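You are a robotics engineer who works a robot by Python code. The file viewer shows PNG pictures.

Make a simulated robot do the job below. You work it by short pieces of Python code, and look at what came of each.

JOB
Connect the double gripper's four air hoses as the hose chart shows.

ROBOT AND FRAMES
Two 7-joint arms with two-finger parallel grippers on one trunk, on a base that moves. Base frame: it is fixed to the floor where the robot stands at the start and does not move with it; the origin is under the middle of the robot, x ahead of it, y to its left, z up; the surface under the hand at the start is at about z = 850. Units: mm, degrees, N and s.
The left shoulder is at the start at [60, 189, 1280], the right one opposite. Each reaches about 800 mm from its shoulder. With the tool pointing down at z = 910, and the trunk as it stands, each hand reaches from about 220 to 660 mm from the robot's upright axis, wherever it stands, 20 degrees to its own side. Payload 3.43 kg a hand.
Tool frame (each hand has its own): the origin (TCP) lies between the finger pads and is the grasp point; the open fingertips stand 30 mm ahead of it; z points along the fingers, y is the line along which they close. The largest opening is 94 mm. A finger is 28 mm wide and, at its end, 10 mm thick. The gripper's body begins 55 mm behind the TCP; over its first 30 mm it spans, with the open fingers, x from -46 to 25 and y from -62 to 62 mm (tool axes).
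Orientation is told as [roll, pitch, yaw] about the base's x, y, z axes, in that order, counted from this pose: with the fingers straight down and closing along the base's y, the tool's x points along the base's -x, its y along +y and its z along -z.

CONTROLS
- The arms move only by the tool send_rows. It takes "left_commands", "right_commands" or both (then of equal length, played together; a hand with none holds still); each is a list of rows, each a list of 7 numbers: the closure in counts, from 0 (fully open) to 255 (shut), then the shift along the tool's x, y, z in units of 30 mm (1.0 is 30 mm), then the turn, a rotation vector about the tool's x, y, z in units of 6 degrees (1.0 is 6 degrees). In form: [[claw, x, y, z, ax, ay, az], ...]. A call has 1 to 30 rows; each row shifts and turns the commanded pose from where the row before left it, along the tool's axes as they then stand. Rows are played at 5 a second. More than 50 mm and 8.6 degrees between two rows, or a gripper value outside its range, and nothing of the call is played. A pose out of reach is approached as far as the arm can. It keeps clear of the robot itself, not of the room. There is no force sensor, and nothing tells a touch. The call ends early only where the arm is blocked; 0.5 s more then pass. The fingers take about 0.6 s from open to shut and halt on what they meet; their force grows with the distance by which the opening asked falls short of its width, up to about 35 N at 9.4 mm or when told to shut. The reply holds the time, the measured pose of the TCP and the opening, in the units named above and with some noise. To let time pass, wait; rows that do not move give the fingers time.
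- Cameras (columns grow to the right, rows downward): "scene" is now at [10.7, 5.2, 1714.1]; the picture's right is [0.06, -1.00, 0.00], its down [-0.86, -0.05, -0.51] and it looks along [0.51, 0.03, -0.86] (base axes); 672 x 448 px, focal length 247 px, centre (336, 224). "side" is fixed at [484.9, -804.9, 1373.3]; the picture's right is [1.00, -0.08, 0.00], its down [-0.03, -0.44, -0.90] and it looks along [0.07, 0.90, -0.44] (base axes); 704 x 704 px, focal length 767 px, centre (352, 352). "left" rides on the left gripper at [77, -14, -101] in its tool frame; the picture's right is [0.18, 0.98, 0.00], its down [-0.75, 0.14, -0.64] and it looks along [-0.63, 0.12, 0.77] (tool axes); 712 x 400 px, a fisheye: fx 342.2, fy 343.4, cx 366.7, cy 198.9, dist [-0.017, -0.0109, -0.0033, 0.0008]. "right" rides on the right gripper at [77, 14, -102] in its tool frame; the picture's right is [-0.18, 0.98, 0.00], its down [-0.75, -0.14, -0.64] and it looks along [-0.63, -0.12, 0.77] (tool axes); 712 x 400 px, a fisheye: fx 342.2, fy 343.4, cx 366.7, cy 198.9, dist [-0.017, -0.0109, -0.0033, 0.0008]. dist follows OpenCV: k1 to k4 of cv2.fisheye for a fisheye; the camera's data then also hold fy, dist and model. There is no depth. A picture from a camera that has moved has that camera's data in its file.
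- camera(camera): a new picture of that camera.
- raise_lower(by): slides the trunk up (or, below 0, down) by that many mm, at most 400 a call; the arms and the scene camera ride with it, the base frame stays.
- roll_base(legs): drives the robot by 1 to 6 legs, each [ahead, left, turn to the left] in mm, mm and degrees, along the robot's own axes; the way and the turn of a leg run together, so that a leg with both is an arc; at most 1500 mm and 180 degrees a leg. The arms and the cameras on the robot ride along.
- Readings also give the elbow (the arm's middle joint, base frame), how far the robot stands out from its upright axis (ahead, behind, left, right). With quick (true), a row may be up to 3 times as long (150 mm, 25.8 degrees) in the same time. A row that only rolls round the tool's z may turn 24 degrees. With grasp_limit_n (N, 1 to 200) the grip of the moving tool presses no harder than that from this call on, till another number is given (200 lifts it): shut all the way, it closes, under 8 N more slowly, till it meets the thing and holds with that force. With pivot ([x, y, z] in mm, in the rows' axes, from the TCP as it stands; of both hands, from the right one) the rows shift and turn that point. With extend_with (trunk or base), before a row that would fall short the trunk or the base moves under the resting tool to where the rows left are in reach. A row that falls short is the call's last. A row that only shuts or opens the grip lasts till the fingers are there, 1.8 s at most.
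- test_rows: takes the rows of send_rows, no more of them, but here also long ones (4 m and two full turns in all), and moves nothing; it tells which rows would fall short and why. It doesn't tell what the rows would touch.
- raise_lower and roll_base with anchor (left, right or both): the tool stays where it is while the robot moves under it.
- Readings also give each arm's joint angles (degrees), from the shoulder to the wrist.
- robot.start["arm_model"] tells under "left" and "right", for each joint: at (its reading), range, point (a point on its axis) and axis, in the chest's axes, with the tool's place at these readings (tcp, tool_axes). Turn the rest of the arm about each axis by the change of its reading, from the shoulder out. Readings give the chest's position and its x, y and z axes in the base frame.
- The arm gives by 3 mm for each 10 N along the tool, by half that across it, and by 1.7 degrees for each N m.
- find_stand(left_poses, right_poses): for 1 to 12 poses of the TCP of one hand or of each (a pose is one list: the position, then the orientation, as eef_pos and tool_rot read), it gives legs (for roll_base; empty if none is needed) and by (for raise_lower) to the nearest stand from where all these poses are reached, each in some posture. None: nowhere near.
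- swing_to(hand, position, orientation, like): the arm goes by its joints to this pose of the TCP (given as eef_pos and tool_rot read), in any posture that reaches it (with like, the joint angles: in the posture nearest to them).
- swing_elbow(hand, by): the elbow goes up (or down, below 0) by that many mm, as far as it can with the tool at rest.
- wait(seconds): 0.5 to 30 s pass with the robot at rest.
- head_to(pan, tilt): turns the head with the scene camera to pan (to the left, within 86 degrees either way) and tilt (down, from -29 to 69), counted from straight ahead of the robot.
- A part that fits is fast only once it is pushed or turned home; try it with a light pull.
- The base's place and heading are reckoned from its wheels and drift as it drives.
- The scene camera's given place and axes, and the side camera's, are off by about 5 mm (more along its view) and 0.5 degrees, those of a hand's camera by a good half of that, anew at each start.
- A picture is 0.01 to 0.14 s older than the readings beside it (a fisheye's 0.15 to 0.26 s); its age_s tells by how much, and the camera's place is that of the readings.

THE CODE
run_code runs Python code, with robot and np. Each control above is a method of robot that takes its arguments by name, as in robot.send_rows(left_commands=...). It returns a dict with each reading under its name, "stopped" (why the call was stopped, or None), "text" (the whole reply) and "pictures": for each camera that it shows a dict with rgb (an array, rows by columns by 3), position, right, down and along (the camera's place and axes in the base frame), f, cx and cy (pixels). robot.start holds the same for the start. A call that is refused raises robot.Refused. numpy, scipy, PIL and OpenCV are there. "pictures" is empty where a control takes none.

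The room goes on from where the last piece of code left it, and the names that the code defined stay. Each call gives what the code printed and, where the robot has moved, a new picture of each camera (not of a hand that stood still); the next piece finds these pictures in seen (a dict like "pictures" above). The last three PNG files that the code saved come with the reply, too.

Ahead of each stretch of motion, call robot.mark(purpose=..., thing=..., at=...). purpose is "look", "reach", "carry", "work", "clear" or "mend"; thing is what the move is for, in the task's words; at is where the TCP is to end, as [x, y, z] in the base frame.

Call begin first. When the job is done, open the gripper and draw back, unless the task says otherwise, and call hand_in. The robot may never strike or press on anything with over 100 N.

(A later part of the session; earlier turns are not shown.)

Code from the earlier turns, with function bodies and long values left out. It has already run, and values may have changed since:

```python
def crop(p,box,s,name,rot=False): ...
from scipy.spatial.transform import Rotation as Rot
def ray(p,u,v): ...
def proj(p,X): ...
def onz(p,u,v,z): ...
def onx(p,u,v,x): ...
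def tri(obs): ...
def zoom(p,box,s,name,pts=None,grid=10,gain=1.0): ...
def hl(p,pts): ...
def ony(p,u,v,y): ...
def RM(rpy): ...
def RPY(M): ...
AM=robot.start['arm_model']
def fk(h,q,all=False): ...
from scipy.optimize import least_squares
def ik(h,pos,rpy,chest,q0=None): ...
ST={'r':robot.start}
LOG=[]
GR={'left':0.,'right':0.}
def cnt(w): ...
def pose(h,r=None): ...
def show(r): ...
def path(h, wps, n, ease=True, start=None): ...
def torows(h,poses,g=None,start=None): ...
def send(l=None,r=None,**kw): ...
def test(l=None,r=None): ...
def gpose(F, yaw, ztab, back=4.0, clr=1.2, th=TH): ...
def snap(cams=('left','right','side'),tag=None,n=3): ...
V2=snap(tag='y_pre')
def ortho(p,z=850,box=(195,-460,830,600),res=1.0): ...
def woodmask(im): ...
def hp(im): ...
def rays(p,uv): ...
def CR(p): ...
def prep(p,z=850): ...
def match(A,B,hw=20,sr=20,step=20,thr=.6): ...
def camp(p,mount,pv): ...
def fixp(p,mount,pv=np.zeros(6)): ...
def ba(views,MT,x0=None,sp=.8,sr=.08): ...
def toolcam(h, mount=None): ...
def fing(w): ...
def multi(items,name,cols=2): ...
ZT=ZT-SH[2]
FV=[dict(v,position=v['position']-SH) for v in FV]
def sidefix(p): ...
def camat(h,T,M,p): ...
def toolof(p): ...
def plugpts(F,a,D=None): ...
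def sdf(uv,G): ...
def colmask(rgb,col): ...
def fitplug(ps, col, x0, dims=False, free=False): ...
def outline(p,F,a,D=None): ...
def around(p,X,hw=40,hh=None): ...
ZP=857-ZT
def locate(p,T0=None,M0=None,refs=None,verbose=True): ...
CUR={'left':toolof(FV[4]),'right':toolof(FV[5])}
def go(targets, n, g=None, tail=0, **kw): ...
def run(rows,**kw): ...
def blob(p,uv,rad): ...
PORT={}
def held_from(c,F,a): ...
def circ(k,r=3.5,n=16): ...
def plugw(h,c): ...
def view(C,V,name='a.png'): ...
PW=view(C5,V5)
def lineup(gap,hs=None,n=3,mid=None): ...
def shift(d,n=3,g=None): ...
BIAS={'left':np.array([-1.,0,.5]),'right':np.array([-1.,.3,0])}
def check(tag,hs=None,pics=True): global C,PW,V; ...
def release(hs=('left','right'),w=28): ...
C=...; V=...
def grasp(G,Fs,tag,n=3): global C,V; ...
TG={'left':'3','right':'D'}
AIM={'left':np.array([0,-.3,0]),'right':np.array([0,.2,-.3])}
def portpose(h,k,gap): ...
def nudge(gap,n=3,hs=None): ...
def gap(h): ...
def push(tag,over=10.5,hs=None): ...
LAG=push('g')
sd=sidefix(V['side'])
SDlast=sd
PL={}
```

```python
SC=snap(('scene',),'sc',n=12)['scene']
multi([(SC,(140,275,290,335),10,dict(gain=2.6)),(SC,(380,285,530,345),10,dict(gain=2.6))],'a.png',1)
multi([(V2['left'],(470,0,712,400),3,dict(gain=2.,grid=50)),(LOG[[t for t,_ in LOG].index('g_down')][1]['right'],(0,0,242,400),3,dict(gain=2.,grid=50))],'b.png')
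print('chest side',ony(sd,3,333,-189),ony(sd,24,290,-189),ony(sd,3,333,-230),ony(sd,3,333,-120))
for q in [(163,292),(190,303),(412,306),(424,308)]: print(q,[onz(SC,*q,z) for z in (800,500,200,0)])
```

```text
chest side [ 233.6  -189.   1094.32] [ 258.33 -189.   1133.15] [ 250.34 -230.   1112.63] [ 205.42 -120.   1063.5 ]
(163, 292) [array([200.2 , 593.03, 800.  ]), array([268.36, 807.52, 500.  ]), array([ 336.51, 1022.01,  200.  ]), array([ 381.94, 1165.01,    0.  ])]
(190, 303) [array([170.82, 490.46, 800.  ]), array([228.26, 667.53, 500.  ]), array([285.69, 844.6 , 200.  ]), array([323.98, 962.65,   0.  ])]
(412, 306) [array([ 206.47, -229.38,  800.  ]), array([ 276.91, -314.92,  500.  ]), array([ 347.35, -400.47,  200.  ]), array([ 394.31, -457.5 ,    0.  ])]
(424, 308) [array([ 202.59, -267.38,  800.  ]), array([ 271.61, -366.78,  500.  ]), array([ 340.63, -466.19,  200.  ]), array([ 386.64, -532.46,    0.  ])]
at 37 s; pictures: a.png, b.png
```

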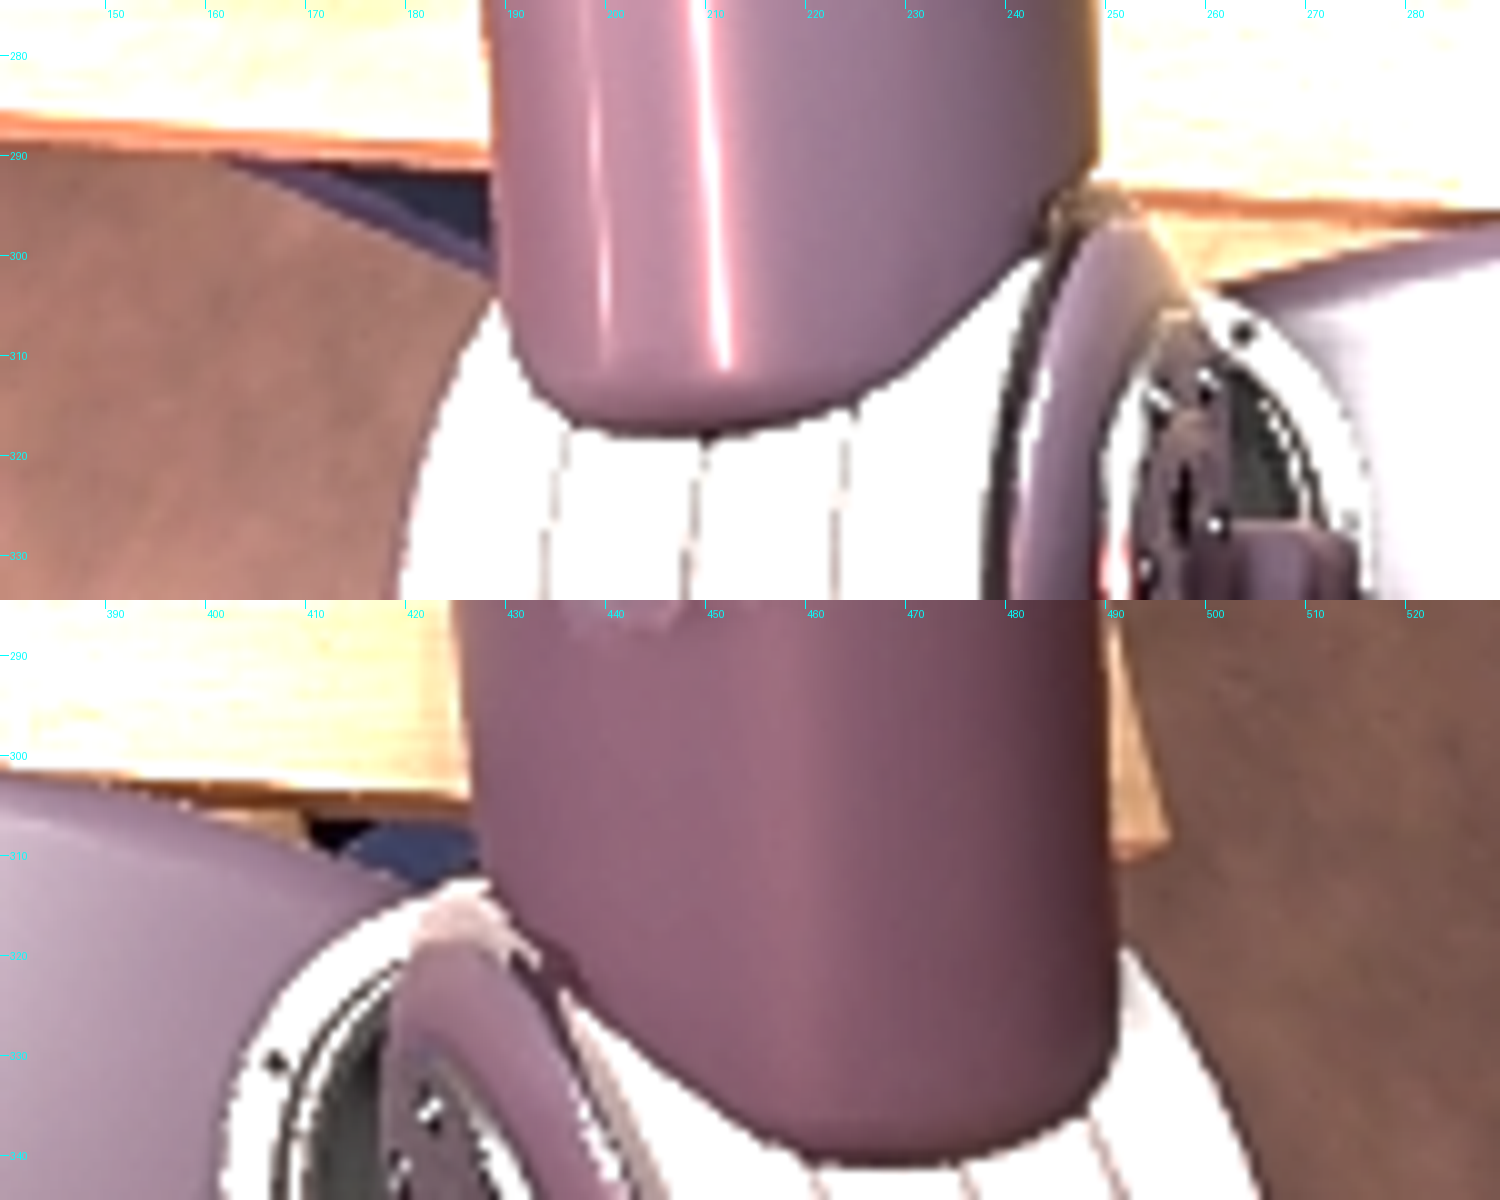

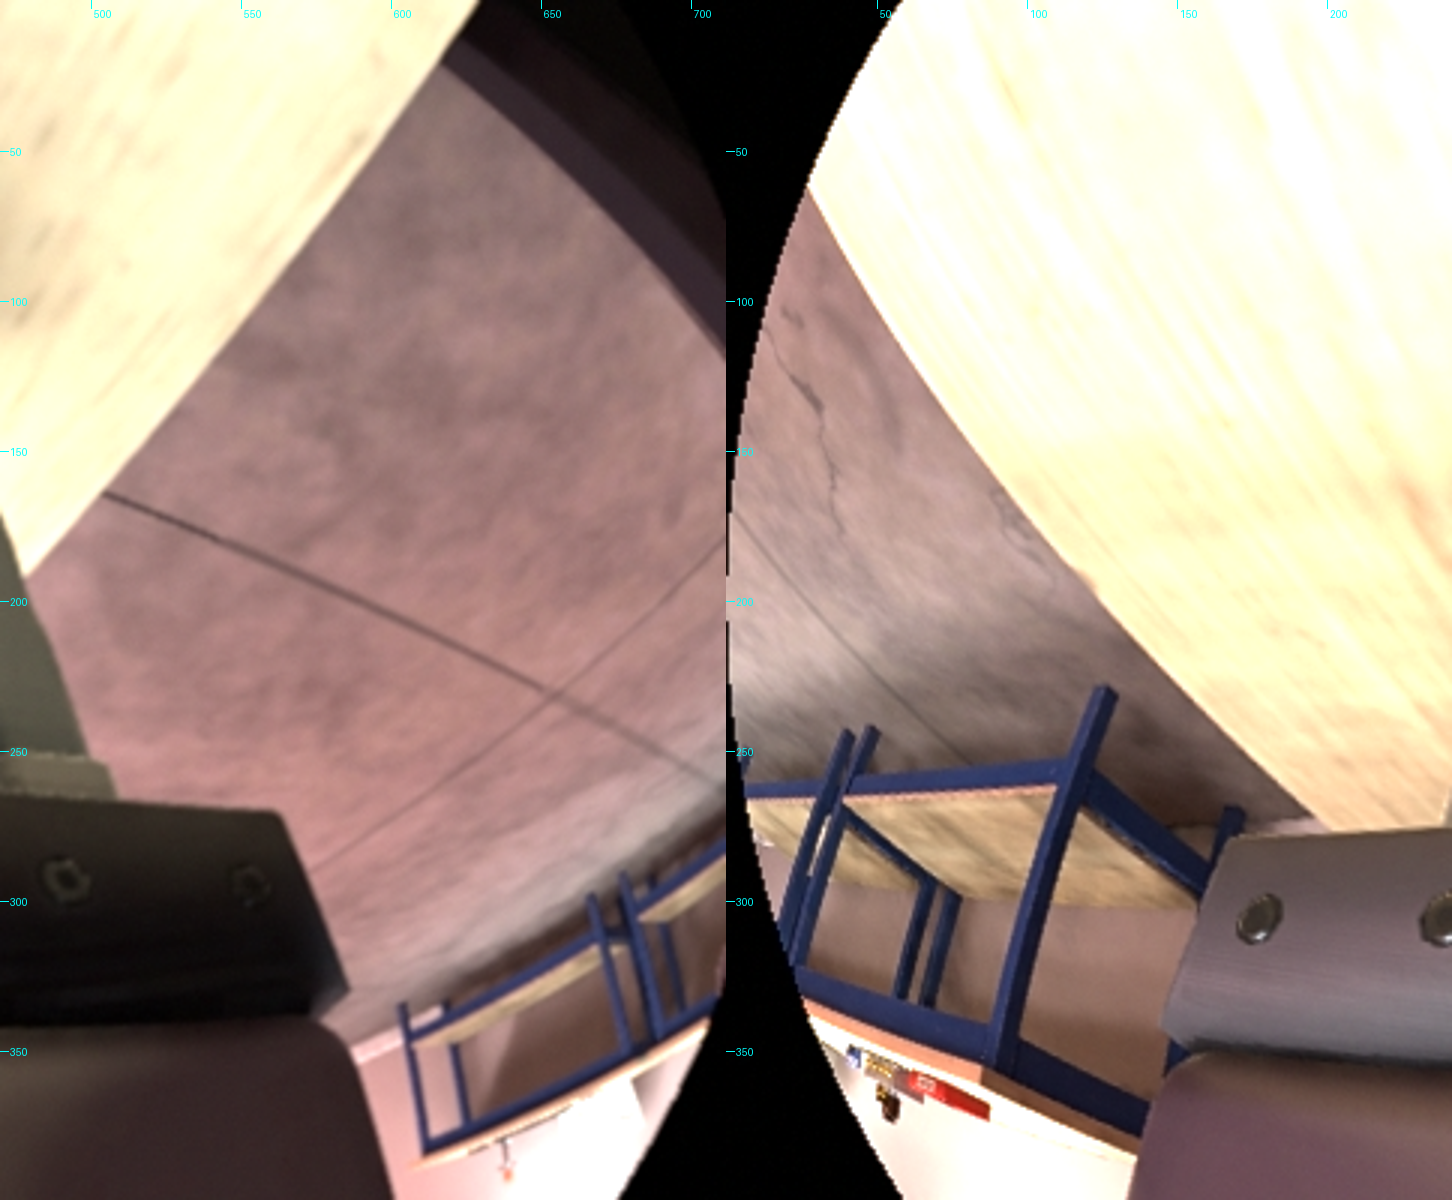

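```python
def gpose2(F,yaw,phi,th,d=3.,back=4.):
    # phi: lean towards the robot about the plug's axis; d: fingertips beyond the plug's axis at the pad's middle
    a=np.array([np.cos(np.radians(yaw)),np.sin(np.radians(yaw)),0]); 
    Rr=Rot.from_rotvec(a*np.radians(-phi*np.sign(a[1]))).as_matrix()
    M=Rr@RM([0,-th,yaw]); tip=np.array([F[0],F[1],ZT+ZP])-a*(back+14*np.cos(np.radians(th)))+Rr@np.array([0,0,-d])
    return tip-30*M[:,2],M
def ik2(h,T,Mt,chest,hd=0,q0=None,mg=1.5):
    m=AM[h]; lo,hi=np.array(m['range']).T; Rz=Rot.from_euler('z',hd,degrees=True).as_matrix()
    T=Rz.T@(T-chest); Mt=Rz.T@Mt
    q0=np.array(q0 if q0 is not None else ([10,75,0,40,-10,45,100] if h=='left' else [0,75,0,40,-10,45,100]),float)
    def f(q):
        Tq,M=fk(h,q); return np.r_[Tq-T,400*Rot.from_matrix(Mt.T@M).as_rotvec(),0.002*(q-q0)]
    r=least_squares(f,np.clip(q0,lo+mg+.1,hi-mg-.1),bounds=(lo+mg,hi-mg))
    return r.x,np.linalg.norm(r.fun[:6])
def minlean(n,chest,th,hd=0):
    h='left' if n[1]=='L' else 'right'; x,F,a=PL[n]; lo,hi=-5,45
    for _ in range(7):
        m=(lo+hi)/2
        if ik2(h,*gpose2(F,x[2],m,th),chest,hd)[1]<.5: hi=m
        else: lo=m
    return round(hi,1)
print(gpose2(PL['bR'][1],-90,10,8)[1][:,2],gpose2(PL['bL'][1],90,10,8)[1][:,2])
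for dx,ys,z in [(4,0,1190),(4,60,1190),(4,120,1190),(4,120,1230),(4,120,1150),(24,120,1190),(24,120,1230)]:
    print(dx,ys,z,{n:minlean(n,np.array([dx,ys,z]),6) for n in PL})
for hd in (15,30,45):
    print(hd,{n:minlean(n,np.array([4,(60 if n[1]=='R' else 150),1210]),8,hd*(1 if n[1]=='R' else -1)) for n in PL})
for q in [(617,20),(650,50),(680,85),(711,120)]: print([onz(FV[4],*q,z) for z in (0,150,300)])
```

```text
[ 0.17 -0.14 -0.98] [ 0.17  0.14 -0.98]
4 0 1190 {'bL': 19.6, 'bR': 10.6, 'rL': 33.3, 'rR': 32.1}
4 60 1190 {'bL': 14.1, 'bR': 9.8, 'rL': 27.8, 'rR': 31.7}
4 120 1190 {'bL': 11.4, 'bR': 10.2, 'rL': 24.3, 'rR': 33.7}
4 120 1230 {'bL': 13.0, 'bR': 11.4, 'rL': 27.8, 'rR': 38.4}
4 120 1150 {'bL': 11.4, 'bR': 10.2, 'rL': 22.3, 'rR': 30.9}
24 120 1190 {'bL': 7.9, 'bR': 6.7, 'rL': 18.8, 'rR': 27.0}
24 120 1230 {'bL': 8.3, 'bR': 7.1, 'rL': 21.6, 'rR': 30.5}
15 {'bL': 2.8, 'bR': 2.0, 'rL': 12.6, 'rR': 18.8}
30 {'bL': -2.7, 'bR': -3.8, 'rL': 5.5, 'rR': 9.8}
45 {'bL': -4.6, 'bR': -4.6, 'rL': 1.6, 'rR': 5.2}
[array([-513.59,   83.3 ,    0.  ]), array([-387.38,   94.45,  150.  ]), array([-261.18,  105.61,  300.  ])]
[array([-743.1 ,   70.26,    0.  ]), array([-583.31,   83.32,  150.  ]), array([-423.52,   96.38,  300.  ])]
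[array([-1047.92,    64.36,     0.  ]), array([-843.52,   78.29,  150.  ]), array([-639.12,   92.21,  300.  ])]
[array([-1494.23,    23.26,     0.  ]), array([-1224.52,    43.2 ,   150.  ]), array([-954.8 ,   63.14,  300.  ])]
at 37 s; pictures: none, as the robot has not moved
```

```python
def rz(a): return Rot.from_euler('z',a,degrees=True).as_matrix()
for hd in (20,30,45,60,90,-30,-45):
  for rr_ in (595,):
    l=rz(hd)@np.array([rr_,189,1200.]); r=rz(hd)@np.array([rr_,-189,1200.])
    print(hd,robot.find_stand(left_poses=[[*l,0,0,hd]],right_poses=[[*r,0,0,hd]])['text'].replace('\n',' '))
for x in (610,630,650,670,690,710,730,750):
    print(x,robot.find_stand(right_poses=[[x,-168,882,0,-6,-90]])['text'].replace('\n',' '),'|',robot.find_stand(left_poses=[[x,400,882,0,-6,90]])['text'].replace('\n',' '))
```

```text
20 legs: None by: None
30 legs: None by: None
45 legs: [[0.0, 450.0, 0.0]] by: 200.0
60 legs: [[-75.0, 450.0, 0.0], [0.0, 0.0, 15.0]] by: 100.0
90 legs: [[-75.0, 225.0, 0.0], [0.0, 0.0, 60.0]] by: 100.0
-30 legs: [[450.0, -750.0, 0.0]] by: 200.0
-45 legs: [[0.0, -450.0, 0.0]] by: 200.0
610 legs: [[0.0, 0.0, 90.0]] by: 0.0 | legs: [[0.0, 225.0, 0.0], [0.0, 0.0, -90.0]] by: -100.0
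630 legs: [[0.0, -75.0, 0.0], [0.0, 0.0, 90.0]] by: 0.0 | legs: [[0.0, 300.0, 0.0], [0.0, 0.0, -90.0]] by: 0.0
650 legs: [[0.0, -150.0, 0.0], [0.0, 0.0, 90.0]] by: 0.0 | legs: [[0.0, 375.0, 0.0], [0.0, 0.0, -90.0]] by: 0.0
670 legs: [[0.0, -150.0, 0.0], [0.0, 0.0, 90.0]] by: -100.0 | legs: [[0.0, 375.0, 0.0], [0.0, 0.0, -90.0]] by: -100.0
690 legs: [[0.0, -150.0, 0.0], [0.0, 0.0, 90.0]] by: -100.0 | legs: [[0.0, 375.0, 0.0], [0.0, 0.0, -90.0]] by: -100.0
710 legs: [[0.0, -150.0, 0.0], [0.0, 0.0, 90.0]] by: -100.0 | legs: None by: None
730 legs: None by: None | legs: None by: None
750 legs: None by: None | legs: None by: None
at 37 s; pictures: scene, side
```

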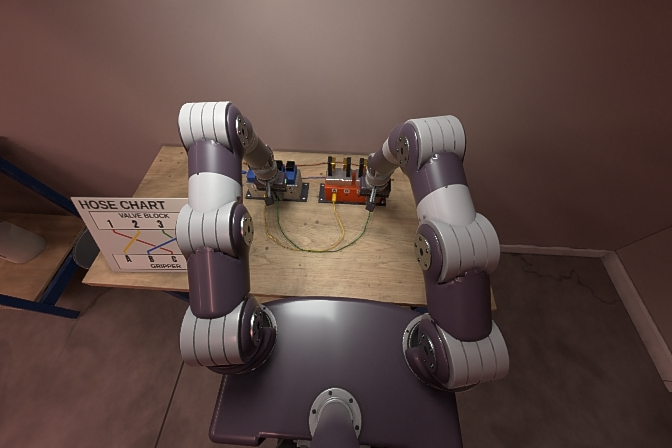

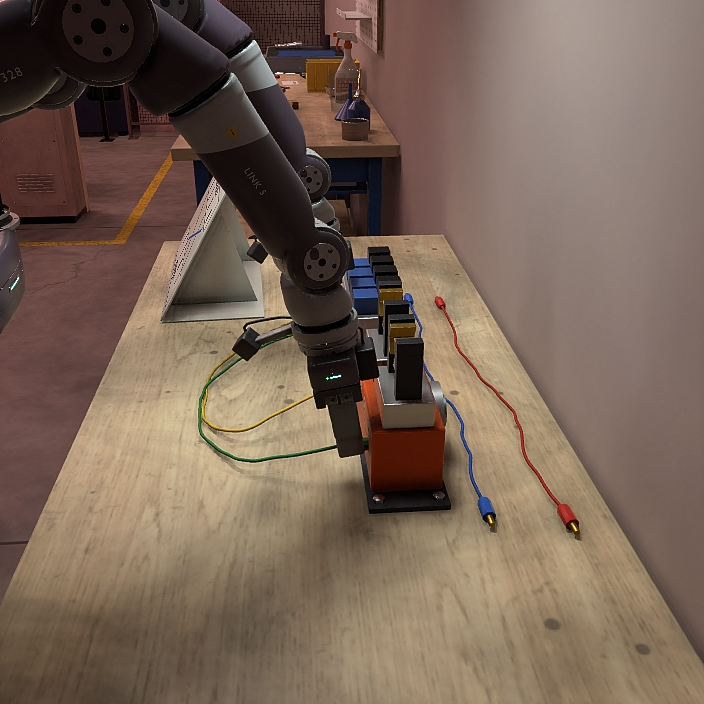

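```python
multi([(FV[0],(465,90,525,150),8),(FV[2],(505,160,565,220),8),(FV[6],(200,160,260,220),8)],'a.png',3)
def armpts(h,q,chest):
    T,M,pts=fk(h,q,True); return T+chest,M,pts+chest
sd=SDlast; its=[]
T,M,pts=armpts('right',ST['r']['right_joint angles'],np.array(ST['r']['chest position']))
def ring(c,ax,r,n=30):
    ax=ax/np.linalg.norm(ax); b=np.cross(ax,[.3,.5,.8]); b/=np.linalg.norm(b); c2=np.cross(ax,b); t=np.linspace(0,2*np.pi,n,endpoint=False)
    return c+r*(np.outer(np.cos(t),b)+np.outer(np.sin(t),c2))
def boxpts(lo,hi,st=8):
    out=[]
    for ax in range(3):
        o=[i for i in range(3) if i!=ax]
        for a in (lo,hi):
            for b in (lo,hi):
                for t in np.linspace(lo[ax],hi[ax],int((hi[ax]-lo[ax])/st)+2):
                    p=np.zeros(3);p[ax]=t;p[o[0]]=a[o[0]];p[o[1]]=b[o[1]];out.append(p)
    return np.array(out)
q1=np.radians(ST['r']['right_joint angles'][0]); ay=np.array([np.sin(q1),np.cos(q1),0])
X=np.vstack([ring(pts[3]-52*ay,ay,52),ring(pts[3]+52*ay,ay,52),ring(pts[4],pts[5]-pts[4],46),ring(pts[4]*.25+.75*pts[5],pts[5]-pts[4],38),ring(pts[5]-38*ay,ay,34),ring(T-165*M[:,2],M[:,2],38),ring(T-125*M[:,2],M[:,2],36),
  T+boxpts([-24,-48,-112],[24,48,-55])@M.T,T+boxpts([-46,-19,-102],[-24,19,-62])@M.T,ring(T+M@[85,15,-108],np.array([0,1,0.]),23)])
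zoom(sd,(20,0,420,480),3,'b.png',pts=proj(sd,X),gain=1.8,grid=50)
BL=[((559,-108,850),(639,66,927)),((573,-100,927),(628,58,957)),((585,-92,957),(614,50,1026)),((639,-52,880),(652,10,948)),((559,178,850),(641,358,935)),((563,186,935),(641,350,964)),((605,190,964),(641,346,986))]
XB=np.vstack([boxpts(*b) for b in BL])
multi([(FV[6],(330,235,470,520),4,dict(pts=proj(FV[6],XB),grid=20)),(FV[1],(320,100,640,250),3,dict(pts=proj(FV[1],XB),grid=20))],'c.png')
```

```text
at 37 s; pictures: a.png, b.png, c.png
```

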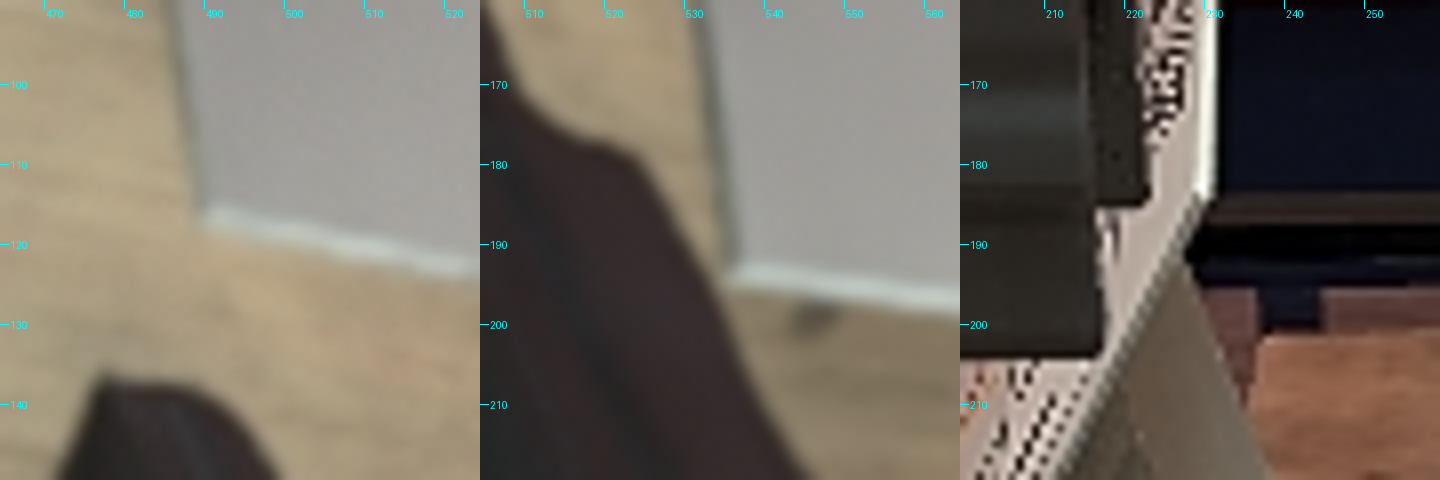

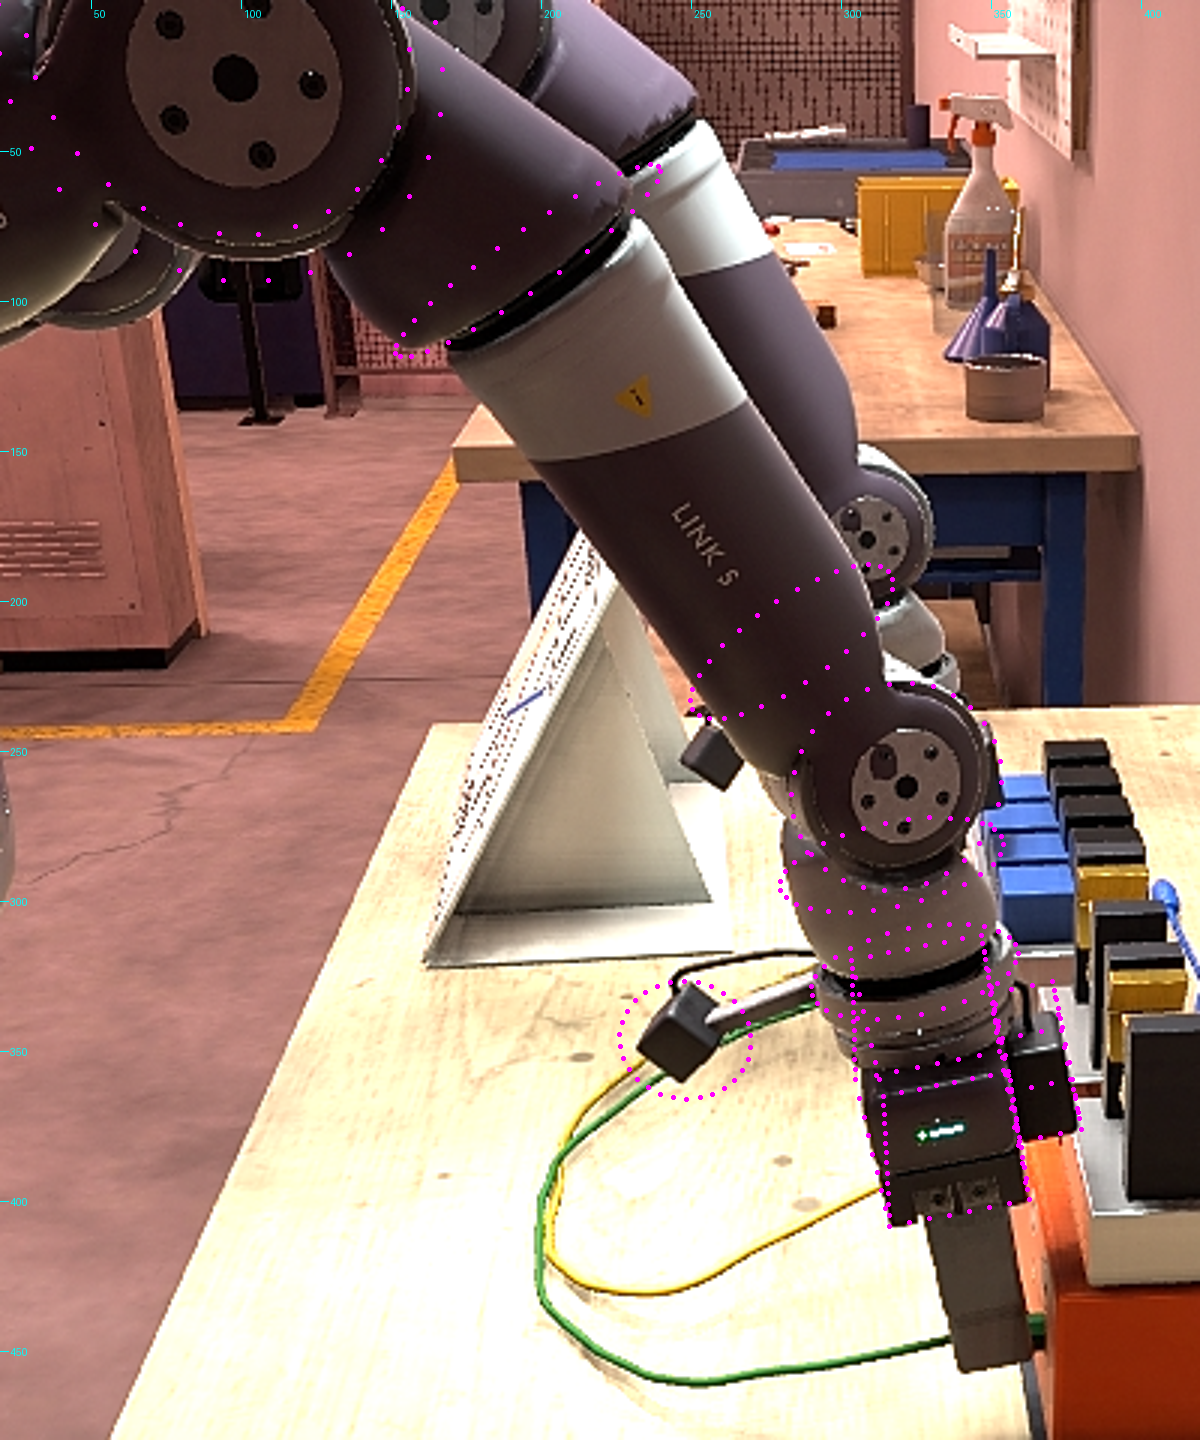

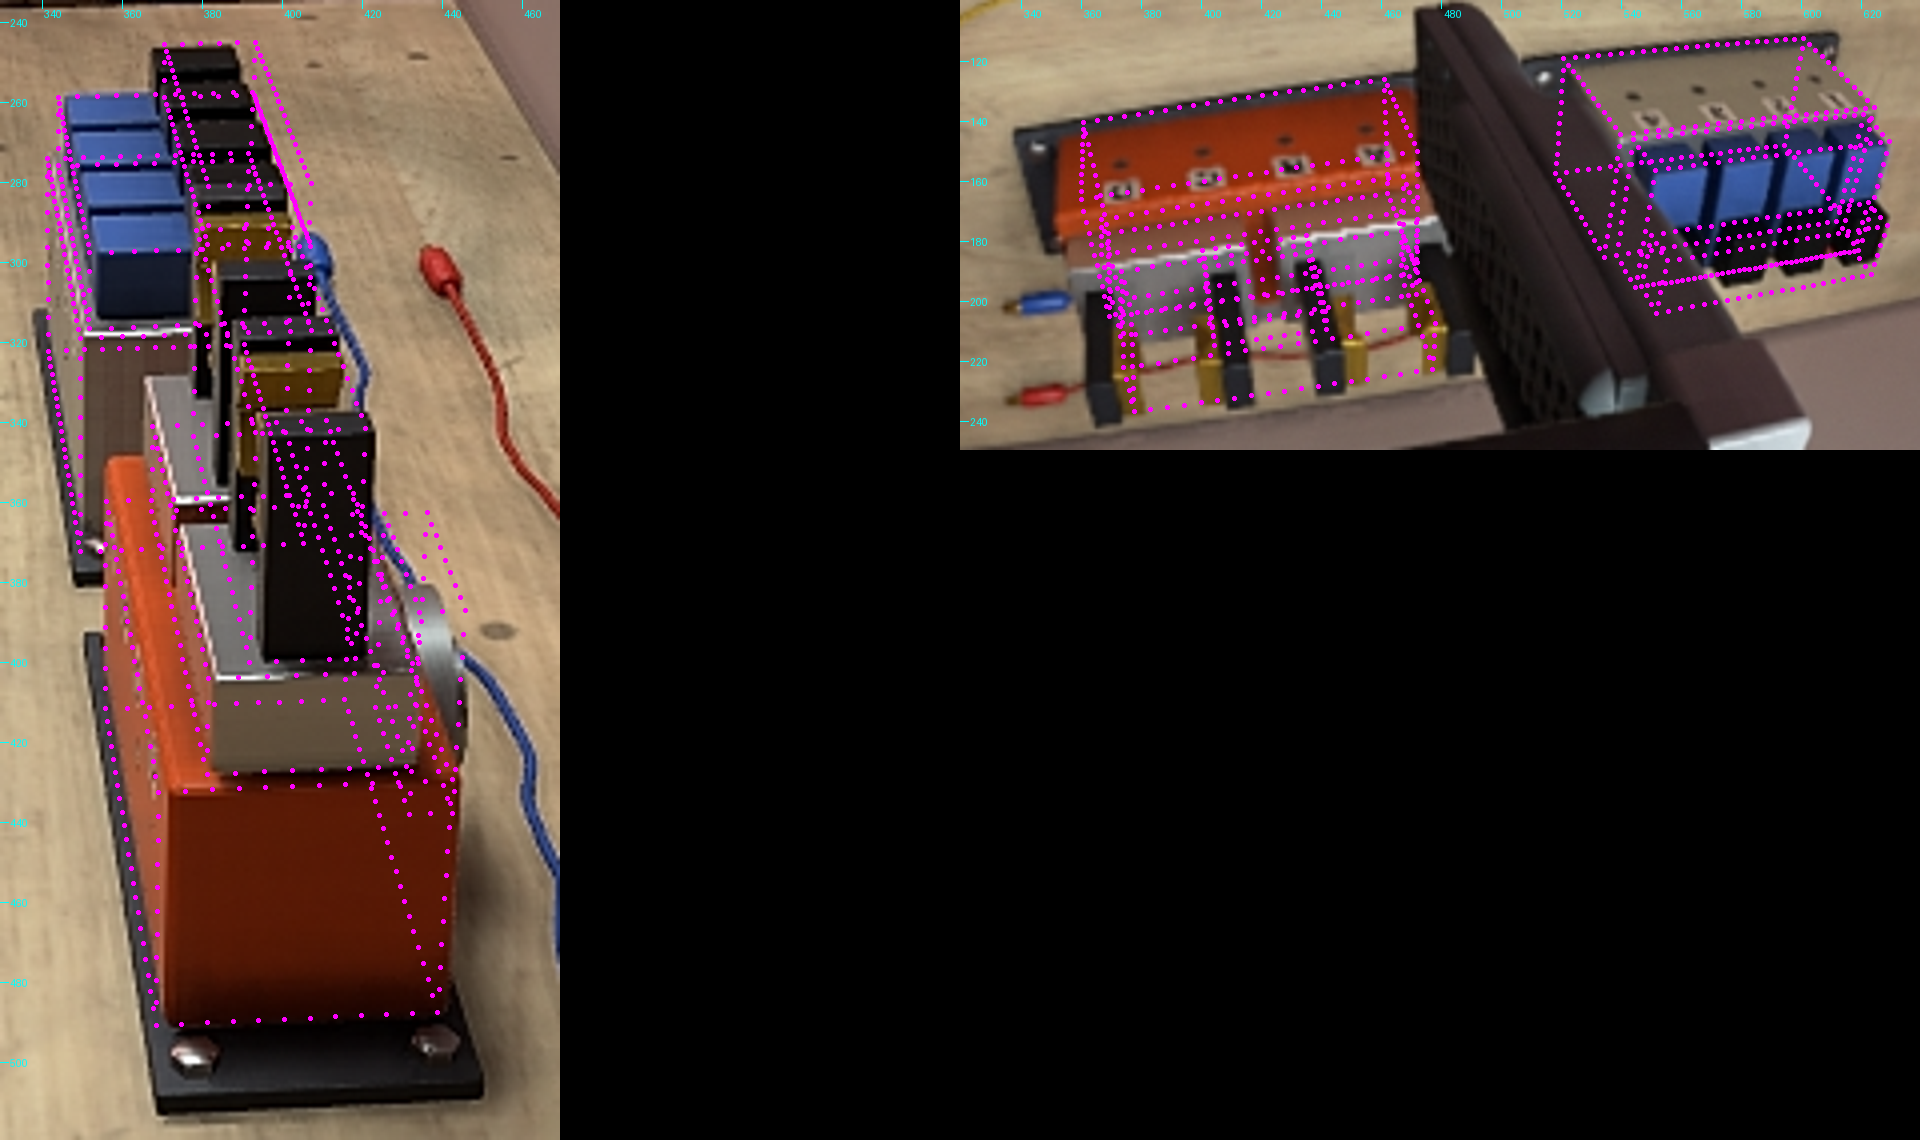

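```python
print('orange',tri([(FV[1],351.5,171),(FV[6],372,432),(FV[0],102.5,136)]),tri([(FV[1],352,147),(FV[6],371,490),(FV[0],124,114)]))
print('alu',tri([(FV[1],356,190.5),(FV[6],384,404),(FV[0],96,153)]))
print('finger',tri([(FV[1],363,227),(FV[6],396,343),(FV[0],79,187)]),tri([(FV[1],364.5,242),(FV[6],423,341),(FV[0],84.5,200.5)]))
print('valve',tri([(FV[0],396.5,175),(FV[1],624.5,137),(FV[6],343,273)]),tri([(FV[0],379.5,233),(FV[1],629,172.5+0)]),tri([(FV[0],379.5,233),(FV[6],388,246)]))
CH=tri([(FV[0],489.7,117.5),(FV[2],535.5,194),(FV[6],230.5,184.5)]); print('chart',CH,onz(FV[6],162,321,850))
```

```text
orange (array([ 560.64, -120.7 ,  935.29]), [0.7, 0.2, 0.5]) (array([ 560.71, -122.89,  862.1 ]), [1.1, 0.5, 0.7])
alu (array([ 573.45, -115.99,  966.44]), [0.3, 0.0, 0.3])
finger (array([ 585.55, -107.5 , 1033.2 ]), [0.9, 0.3, 1.1]) (array([ 613.16, -109.13, 1033.87]), [1.4, 0.9, 1.3])
valve (array([561.37, 357.74, 936.88]), [0.3, 0.2, 0.5]) (array([602.27, 340.62, 998.65]), [10.0, 10.0]) (array([632.21, 347.06, 983.87]), [0.7, 0.7])
chart (array([ 389.73,  386.75, 1077.66]), [0.2, 0.4, 0.6]) [259.74 386.52 850.  ]
at 37 s; pictures: none, as the robot has not moved
```

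```python
BL=[((559.5,-122,850),(639,79,936)),((573,-116.5,936),(628,73,967)),((585.3,-109.5,967),(614,67,1034)),((639,-52,880),(652,10,950)),((559,177,850),(640,358,937)),((563,185,937),(635,351,965)),((600,188,965),(634,348,986)),((553,-140,850),(645,98,857)),((553,158,850),(645,378,857))]
def surf(lo,hi,st=5):
    g=[np.linspace(lo[i],hi[i],int((hi[i]-lo[i])/st)+2) for i in range(3)]; X=np.stack(np.meshgrid(*g,indexing='ij'),-1).reshape(-1,3)
    return X[(np.isclose(X,lo)|np.isclose(X,hi)).any(1)&(X[:,2]>851)]
OB={'grip':np.vstack([surf(*BL[i]) for i in (0,1,2,3,7)]),'valve':np.vstack([surf(*BL[i]) for i in (4,5,6,8)])}
s=np.linspace(0,1,40)[:,None]; e=np.array([259,386,850])*(1-s)+np.array([391,386,1079])*s
OB['chart']=np.vstack([e+[0,y,0] for y in range(0,200,10)]+[np.array([428,386+y,852])*(1-s)+np.array([385,386+y,1060])*s for y in (0,30,60)])
OB['wall']=np.array([[826,y,z] for y in range(-300,550,10) for z in range(850,1250,10)],float)
def sbox(Q,lo,hi):
    c=(np.array(lo)+hi)/2; d=abs(Q-c)-(np.array(hi)-lo)/2; return np.linalg.norm(np.maximum(d,0),axis=1)+np.minimum(d.max(1),0)
def scap(X,a,b,ra,rb):
    t=np.clip((X-a)@(b-a)/((b-a)@(b-a)),0,1); return np.linalg.norm(X-a-np.outer(t,b-a),axis=1)-(ra+(rb-ra)*t)
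def scyl(X,c,ax,r,hl):
    t=(X-c)@ax; d=np.stack([np.linalg.norm(X-c-np.outer(t,ax),axis=1)-r,abs(t)-hl],1); return np.linalg.norm(np.maximum(d,0),axis=1)+np.minimum(d.max(1),0)
def clear(h,T,M,w=26,q=None,chest=None,hd=0):
    best=[]
    if q is not None:
        _,_,pts=fk(h,q,True); pts=pts+chest; q1=np.radians(q[0])*(1 if h=='right' else -1); ay=np.array([np.sin(q1),np.cos(q1),0])
    sg=1 if h=='right' else -1
    for on,X in OB.items():
        Q=(X-T)@M
        D={'body':sbox(Q,[-24,-48,-112],[24,48,-55]),'box':sbox(Q,[-46,-19,-102],[-24,19,-62]),'fing':np.minimum(sbox(Q,[-14,-w/2-10,0],[14,w/2+10,30]),sbox(Q,[-16,-w/2-16,-55],[16,w/2+16,10])),
           'cam':np.minimum(np.linalg.norm(Q-[84,15*sg,-109],axis=1)-19,scap(Q,np.array([30,0,-125.]),np.array([84,15*sg,-112.]),8,8)),'wrist':np.minimum(scyl(Q,np.array([0,0,-150.]),np.array([0,0,1.]),37,38),np.linalg.norm(Q-[0,0,-205],axis=1)-44)}
        if q is not None:
            D['fore']=np.minimum(scap(X,pts[4],pts[5],44,36),scap(X,pts[3],pts[4],46,46)); D['elbow']=scyl(X,pts[3],ay,50,52); D['upper']=np.minimum(scap(X,pts[2],pts[3],48,48),scyl(X,pts[2],ay,55,58))
        best+=[(round(float(v.min()),1),k,on) for k,v in D.items()]
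    return sorted(best)
for ys in (30,60,90):
  for z in (1190,1160):
    ch=np.array([4,ys,z]); print('ys',ys,'z',z)
    for n,th in (('bL',10),('bR',4),('rL',6),('rR',2)):
        h='left' if n[1]=='L' else 'right'; ph=minlean(n,ch,th)+1; T,M=gpose2(PL[n][1],PL[n][0][2],ph,th,d=2,back=3.5); q,e=ik2(h,T,M,ch)
        print('  ',n,ph,q.round(),clear(h,T,M,24,q,ch)[:4])
```

```text
ys 30 z 1190
   bL 16.7 [17. 91. -4. 29. -7. 46. 79.] [(7.4, 'cam', 'valve'), (17.8, 'wrist', 'valve'), (26.7, 'body', 'valve'), (31.5, 'fing', 'valve')]
   bR 10.8 [-2. 86. -2. 34. -6. 51. 96.] [(2.3, 'body', 'grip'), (8.2, 'wrist', 'grip'), (10.8, 'fing', 'grip'), (24.6, 'cam', 'grip')]
   rL 31.2 [16. 94. -4. 26.  2. 32. 76.] [(6.7, 'wrist', 'valve'), (8.8, 'body', 'valve'), (18.9, 'cam', 'valve'), (33.6, 'elbow', 'chart')]
   rR 32.7 [ 1. 94. -3. 26.  0. 30. 86.] [(24.6, 'wrist', 'grip'), (30.9, 'body', 'grip'), (30.9, 'fore', 'grip'), (43.5, 'fing', 'wall')]
ys 30 z 1160
   bL 15.5 [17. 88. -4. 30. -7. 49. 79.] [(10.2, 'cam', 'valve'), (18.4, 'wrist', 'valve'), (27.1, 'body', 'valve'), (31.7, 'fing', 'valve')]
   bR 11.2 [-2. 80.  0. 39. -6. 51. 96.] [(2.2, 'body', 'grip'), (7.3, 'wrist', 'grip'), (10.8, 'fing', 'grip'), (24.1, 'cam', 'grip')]
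   rL 29.2 [16. 91. -4. 27.  1. 37. 77.] [(9.4, 'body', 'valve'), (9.7, 'wrist', 'valve'), (23.1, 'cam', 'valve'), (26.8, 'elbow', 'chart')]
   rR 30.8 [ 1. 90. -4. 28.  0. 35. 87.] [(28.0, 'wrist', 'grip'), (32.8, 'body', 'grip'), (32.8, 'fore', 'grip'), (43.2, 'fing', 'wall')]
ys 60 z 1190
   bL 14.4 [14. 91. -5. 29. -9. 49. 83.] [(12.7, 'cam', 'valve'), (19.1, 'wrist', 'valve'), (27.3, 'body', 'valve'), (31.9, 'fing', 'valve')]
   bR 10.8 [ 1. 86. -2. 34. -5. 51. 92.] [(2.3, 'body', 'grip'), (8.2, 'wrist', 'grip'), (10.8, 'fing', 'grip'), (24.6, 'cam', 'grip')]
   rL 28.8 [13. 93. -4. 27. -1. 34. 82.] [(9.6, 'body', 'valve'), (10.4, 'wrist', 'valve'), (23.9, 'cam', 'valve'), (28.4, 'elbow', 'chart')]
   rR 33.1 [ 4. 94. -3. 26.  4. 30. 81.] [(24.0, 'wrist', 'grip'), (29.7, 'fore', 'grip'), (30.5, 'body', 'grip'), (43.5, 'fing', 'wall')]
ys 60 z 1160
   bL 14.0 [14. 85. -3. 33. -9. 50. 83.] [(13.6, 'cam', 'valve'), (19.4, 'wrist', 'valve'), (27.4, 'body', 'valve'), (31.9, 'fing', 'valve')]
   bR 10.8 [ 1. 80. -0. 38. -5. 51. 92.] [(2.3, 'body', 'grip'), (8.2, 'wrist', 'grip'), (10.8, 'fing', 'grip'), (24.6, 'cam', 'grip')]
   rL 26.9 [13. 90. -5. 27. -2. 39. 82.] [(10.1, 'body', 'valve'), (13.7, 'wrist', 'valve'), (18.4, 'elbow', 'chart'), (28.3, 'cam', 'valve')]
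   rR 31.2 [ 4. 90. -4. 27.  3. 35. 82.] [(27.2, 'wrist', 'grip'), (31.3, 'fore', 'grip'), (32.3, 'body', 'grip'), (43.2, 'fing', 'wall')]
ys 90 z 1190
   bL 13.2 [ 11.  89.  -3.  31. -10.  49.  87.] [(15.5, 'cam', 'valve'), (20.0, 'wrist', 'valve'), (27.6, 'body', 'valve'), (32.0, 'fing', 'valve')]
   bR 11.2 [ 4. 86. -1. 35. -4. 50. 89.] [(2.2, 'body', 'grip'), (7.3, 'wrist', 'grip'), (10.8, 'fing', 'grip'), (24.1, 'cam', 'grip')]
   rL 26.9 [10. 93. -4. 27. -4. 37. 86.] [(10.1, 'body', 'valve'), (13.7, 'wrist', 'valve'), (26.5, 'elbow', 'chart'), (28.3, 'cam', 'valve')]
   rR 34.3 [ 7. 94. -2. 25.  8. 29. 75.] [(22.4, 'wrist', 'grip'), (27.9, 'fore', 'grip'), (29.7, 'body', 'grip'), (43.0, 'cam', 'grip')]
ys 90 z 1160
   bL 12.8 [ 11.  84.  -2.  34. -10.  50.  86.] [(16.4, 'cam', 'valve'), (20.3, 'wrist', 'valve'), (27.7, 'body', 'valve'), (32.1, 'fing', 'valve')]
   bR 11.2 [ 4. 80. -0. 38. -4. 51. 89.] [(2.2, 'body', 'grip'), (7.3, 'wrist', 'grip'), (10.8, 'fing', 'grip'), (24.1, 'cam', 'grip')]
   rL 25.3 [10. 89. -4. 28. -4. 41. 86.] [(11.1, 'body', 'valve'), (16.8, 'wrist', 'valve'), (17.0, 'elbow', 'chart'), (32.1, 'cam', 'valve')]
   rR 31.9 [ 7. 91. -4. 26.  6. 35. 77.] [(26.0, 'wrist', 'grip'), (29.5, 'fore', 'grip'), (31.6, 'body', 'grip'), (43.4, 'fing', 'wall')]
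at 37 s; pictures: none, as the robot has not moved
```

```python
def longrows(h,poses,start=None):
    p,M=start or CUR[h]; out=[]
    for q,N in poses:
        d=M.T@(q-p); w=np.degrees(Rot.from_matrix(M.T@N).as_rotvec()); out.append([GR[h],*(d/30).tolist(),*(w/6).tolist()]); p,M=q,N
    return out
def gp(n,phi,th,skew=0,d=2.,back=3.5):
    x,F,a=PL[n]; yaw=x[2]+skew; a2=np.array([np.cos(np.radians(yaw)),np.sin(np.radians(yaw)),0])
    return gpose2(F-15*a+15*a2,yaw,phi,th,d,back)
ch=np.array([4,60,1190.])
for sk in (0,8,12):
  for th in (4,7):
    T,M=gp('bR',12,th,sk); q,e=ik2('right',T,M,ch); print(sk,th,round(e,1),clear('right',T,M,27,q,ch)[:4])
YS=np.array([0,60,0.])
for n,th,sk,phs in (('bR',6,10,(10,12,14,16)),('bL',10,0,(13,15,17,19)),('rR',2,0,(32,35,38,41)),('rL',6,0,(28,31,34,37))):
    h='left' if n[1]=='L' else 'right'
    for ph in phs:
        T,M=gp(n,ph,th,sk); rows=longrows(h,[(CUR[h][0]+[-20,0,100],CUR[h][1]),(T-YS+[-40,0,100],M),(T-YS,M)])
        print(n,ph,robot.test_rows(**{h+'_commands':rows})['text'].replace('\n',' | '))
```

```text
0 4 0.0 [(2.2, 'body', 'grip'), (5.5, 'wrist', 'grip'), (10.8, 'fing', 'grip'), (23.2, 'cam', 'grip')]
0 7 0.0 [(-2.7, 'body', 'grip'), (-1.4, 'wrist', 'grip'), (6.6, 'fing', 'grip'), (18.2, 'cam', 'grip')]
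8 4 0.0 [(8.0, 'body', 'grip'), (8.9, 'wrist', 'grip'), (9.7, 'fing', 'grip'), (15.0, 'cam', 'grip')]
8 7 0.0 [(0.3, 'wrist', 'grip'), (3.3, 'body', 'grip'), (9.5, 'fing', 'grip'), (12.2, 'cam', 'grip')]
12 4 0.0 [(9.8, 'fing', 'grip'), (10.2, 'cam', 'grip'), (10.4, 'body', 'grip'), (10.9, 'wrist', 'grip')]
12 7 0.0 [(1.8, 'wrist', 'grip'), (5.8, 'body', 'grip'), (6.6, 'cam', 'grip'), (9.5, 'fing', 'grip')]
bR 10 every row is in reach
bR 12 every row is in reach
bR 14 every row is in reach
bR 16 every row is in reach
bL 13 left hand would fall short: row 3 (row 3: joint 6 at its end (1 is at the shoulder); short by 7.0 mm and 0.0 degrees; the last pose is in reach with the trunk moved by -50.0 mm; with extend_with the robot looks for a place from which the rows are in reach)
bL 15 every row is in reach
bL 17 every row is in reach
bL 19 every row is in reach
rR 32 every row is in reach
rR 35 every row is in reach
rR 38 every row is in reach
rR 41 every row is in reach
rL 28 every row is in reach
rL 31 every row is in reach
rL 34 every row is in reach
rL 37 every row is in reach
at 37 s; pictures: scene, side
```

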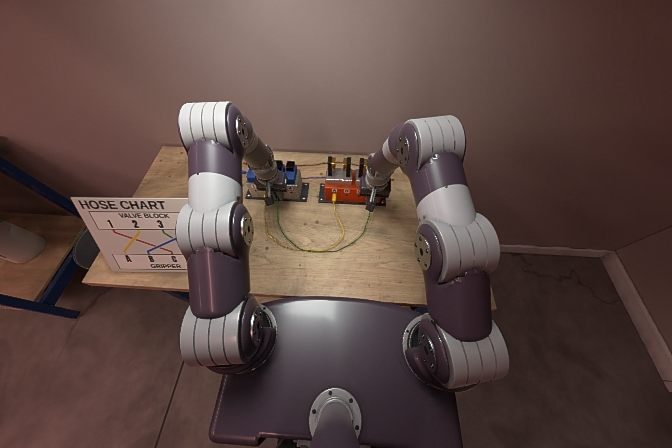

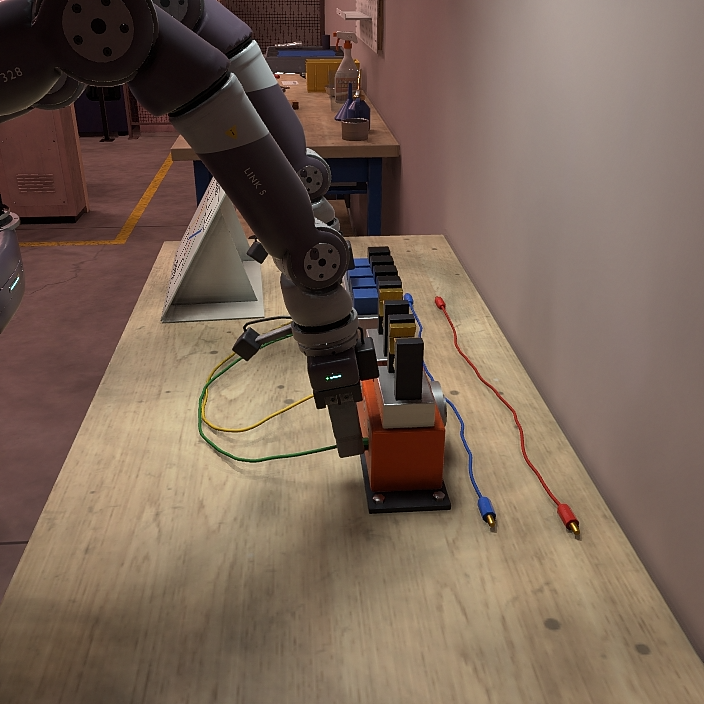

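```python
def letgo(thing,w=26):
    robot.mark(purpose='clear',thing=thing,at=(CUR['left'][0]+[-14,0,40]).tolist())
    rows=release(w=w)
    for h in rows: GR[h]=cnt(w); CUR[h]=(CUR[h][0]+[-2,0,0],CUR[h][1])
    r2=go({h:[(CUR[h][0]+[-12,0,40],CUR[h][1])] for h in rows},2)
    return run({h:rows[h]+r2[h] for h in rows})
letgo('green hose')
gl=gp('bL',14,5,0,d=2.2); gr=gp('bR',11,4,11,d=2.8)
robot.mark(purpose='reach',thing='blue hose plugs',at=gl[0].tolist())
r=robot.roll_base(legs=[[0,80,0]]); ST['r']=r; show(r); print(r['text'][:200])
def relocate(tag,hs=('left','right')):
    global V,C
    V=snap(tag=tag); C={h:locate(V[h],V[h]['tool'][0]+BIAS[h],V[h]['tool'][1]) for h in hs}
    for h in hs: CUR[h]=toolof(C[h]); BIAS[h]=CUR[h][0]-V[h]['tool'][0]
PRI=[4.,.5]; relocate('shifted'); print(BIAS)
```

```text
t 38.5 stopped None chest [1.4, 0.2, 1188.7] [0.4, 0.0, 0.1]
  left [524.2, 245.8, 965.0] [0.1, -9.8, -0.2] 25.9 [7.6, 50.0, -5.5, 103.4, 3.2, 22.4, -10.6]
  right [522.8, -85.4, 962.2] [0.1, -10.0, 0.0] 26.7 [-13.6, 44.7, 7.2, 94.3, -5.5, 23.9, 18.4]
t 40.2 stopped None chest [4.3, 81.2, 1188.3] [4.7, 80.7, -0.0]
  left [524.5, 327.9, 964.8] [0.2, -9.7, -0.1] 25.9 [7.6, 50.0, -5.5, 103.4, 3.2, 22.4, -10.7]
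  right [524.0, -3.9, 963.3] [0.1, -10.0, 0.0] 26.7 [-13.5, 44.7, 7.2, 94.3, -5.5, 23.9, 18.4]
time_s: 40.2
left_eef_pos: [524.5, 327.9, 964.8]
left_tool_rot: [0.2, -9.7, -0.1]
left_opening: 25.9
left_joint angles: [7.6, 50.0, -5.5, 103.4, 3.2, 22.4, -10.7]
left_elbow: [317.5, 305.2, 1380.6]
ri
left n 956 res 0.15855668854233843 tool [522.33 327.52 965.03] [ 0.02 -9.68 -0.19] corr [-0.28  0.73 -0.97 -0.17  0.02 -0.12]
right n 1565 res 0.13338204478503288 tool [522.64  -2.56 963.66] [ -0.   -10.12   0.05] corr [ 0.26  1.49  0.51 -0.1  -0.12  0.03]
{'left': array([-2.17, -0.38,  0.23]), 'right': array([-1.36,  1.34,  0.36])}
at 40 s; pictures: scene, right, left, side
```

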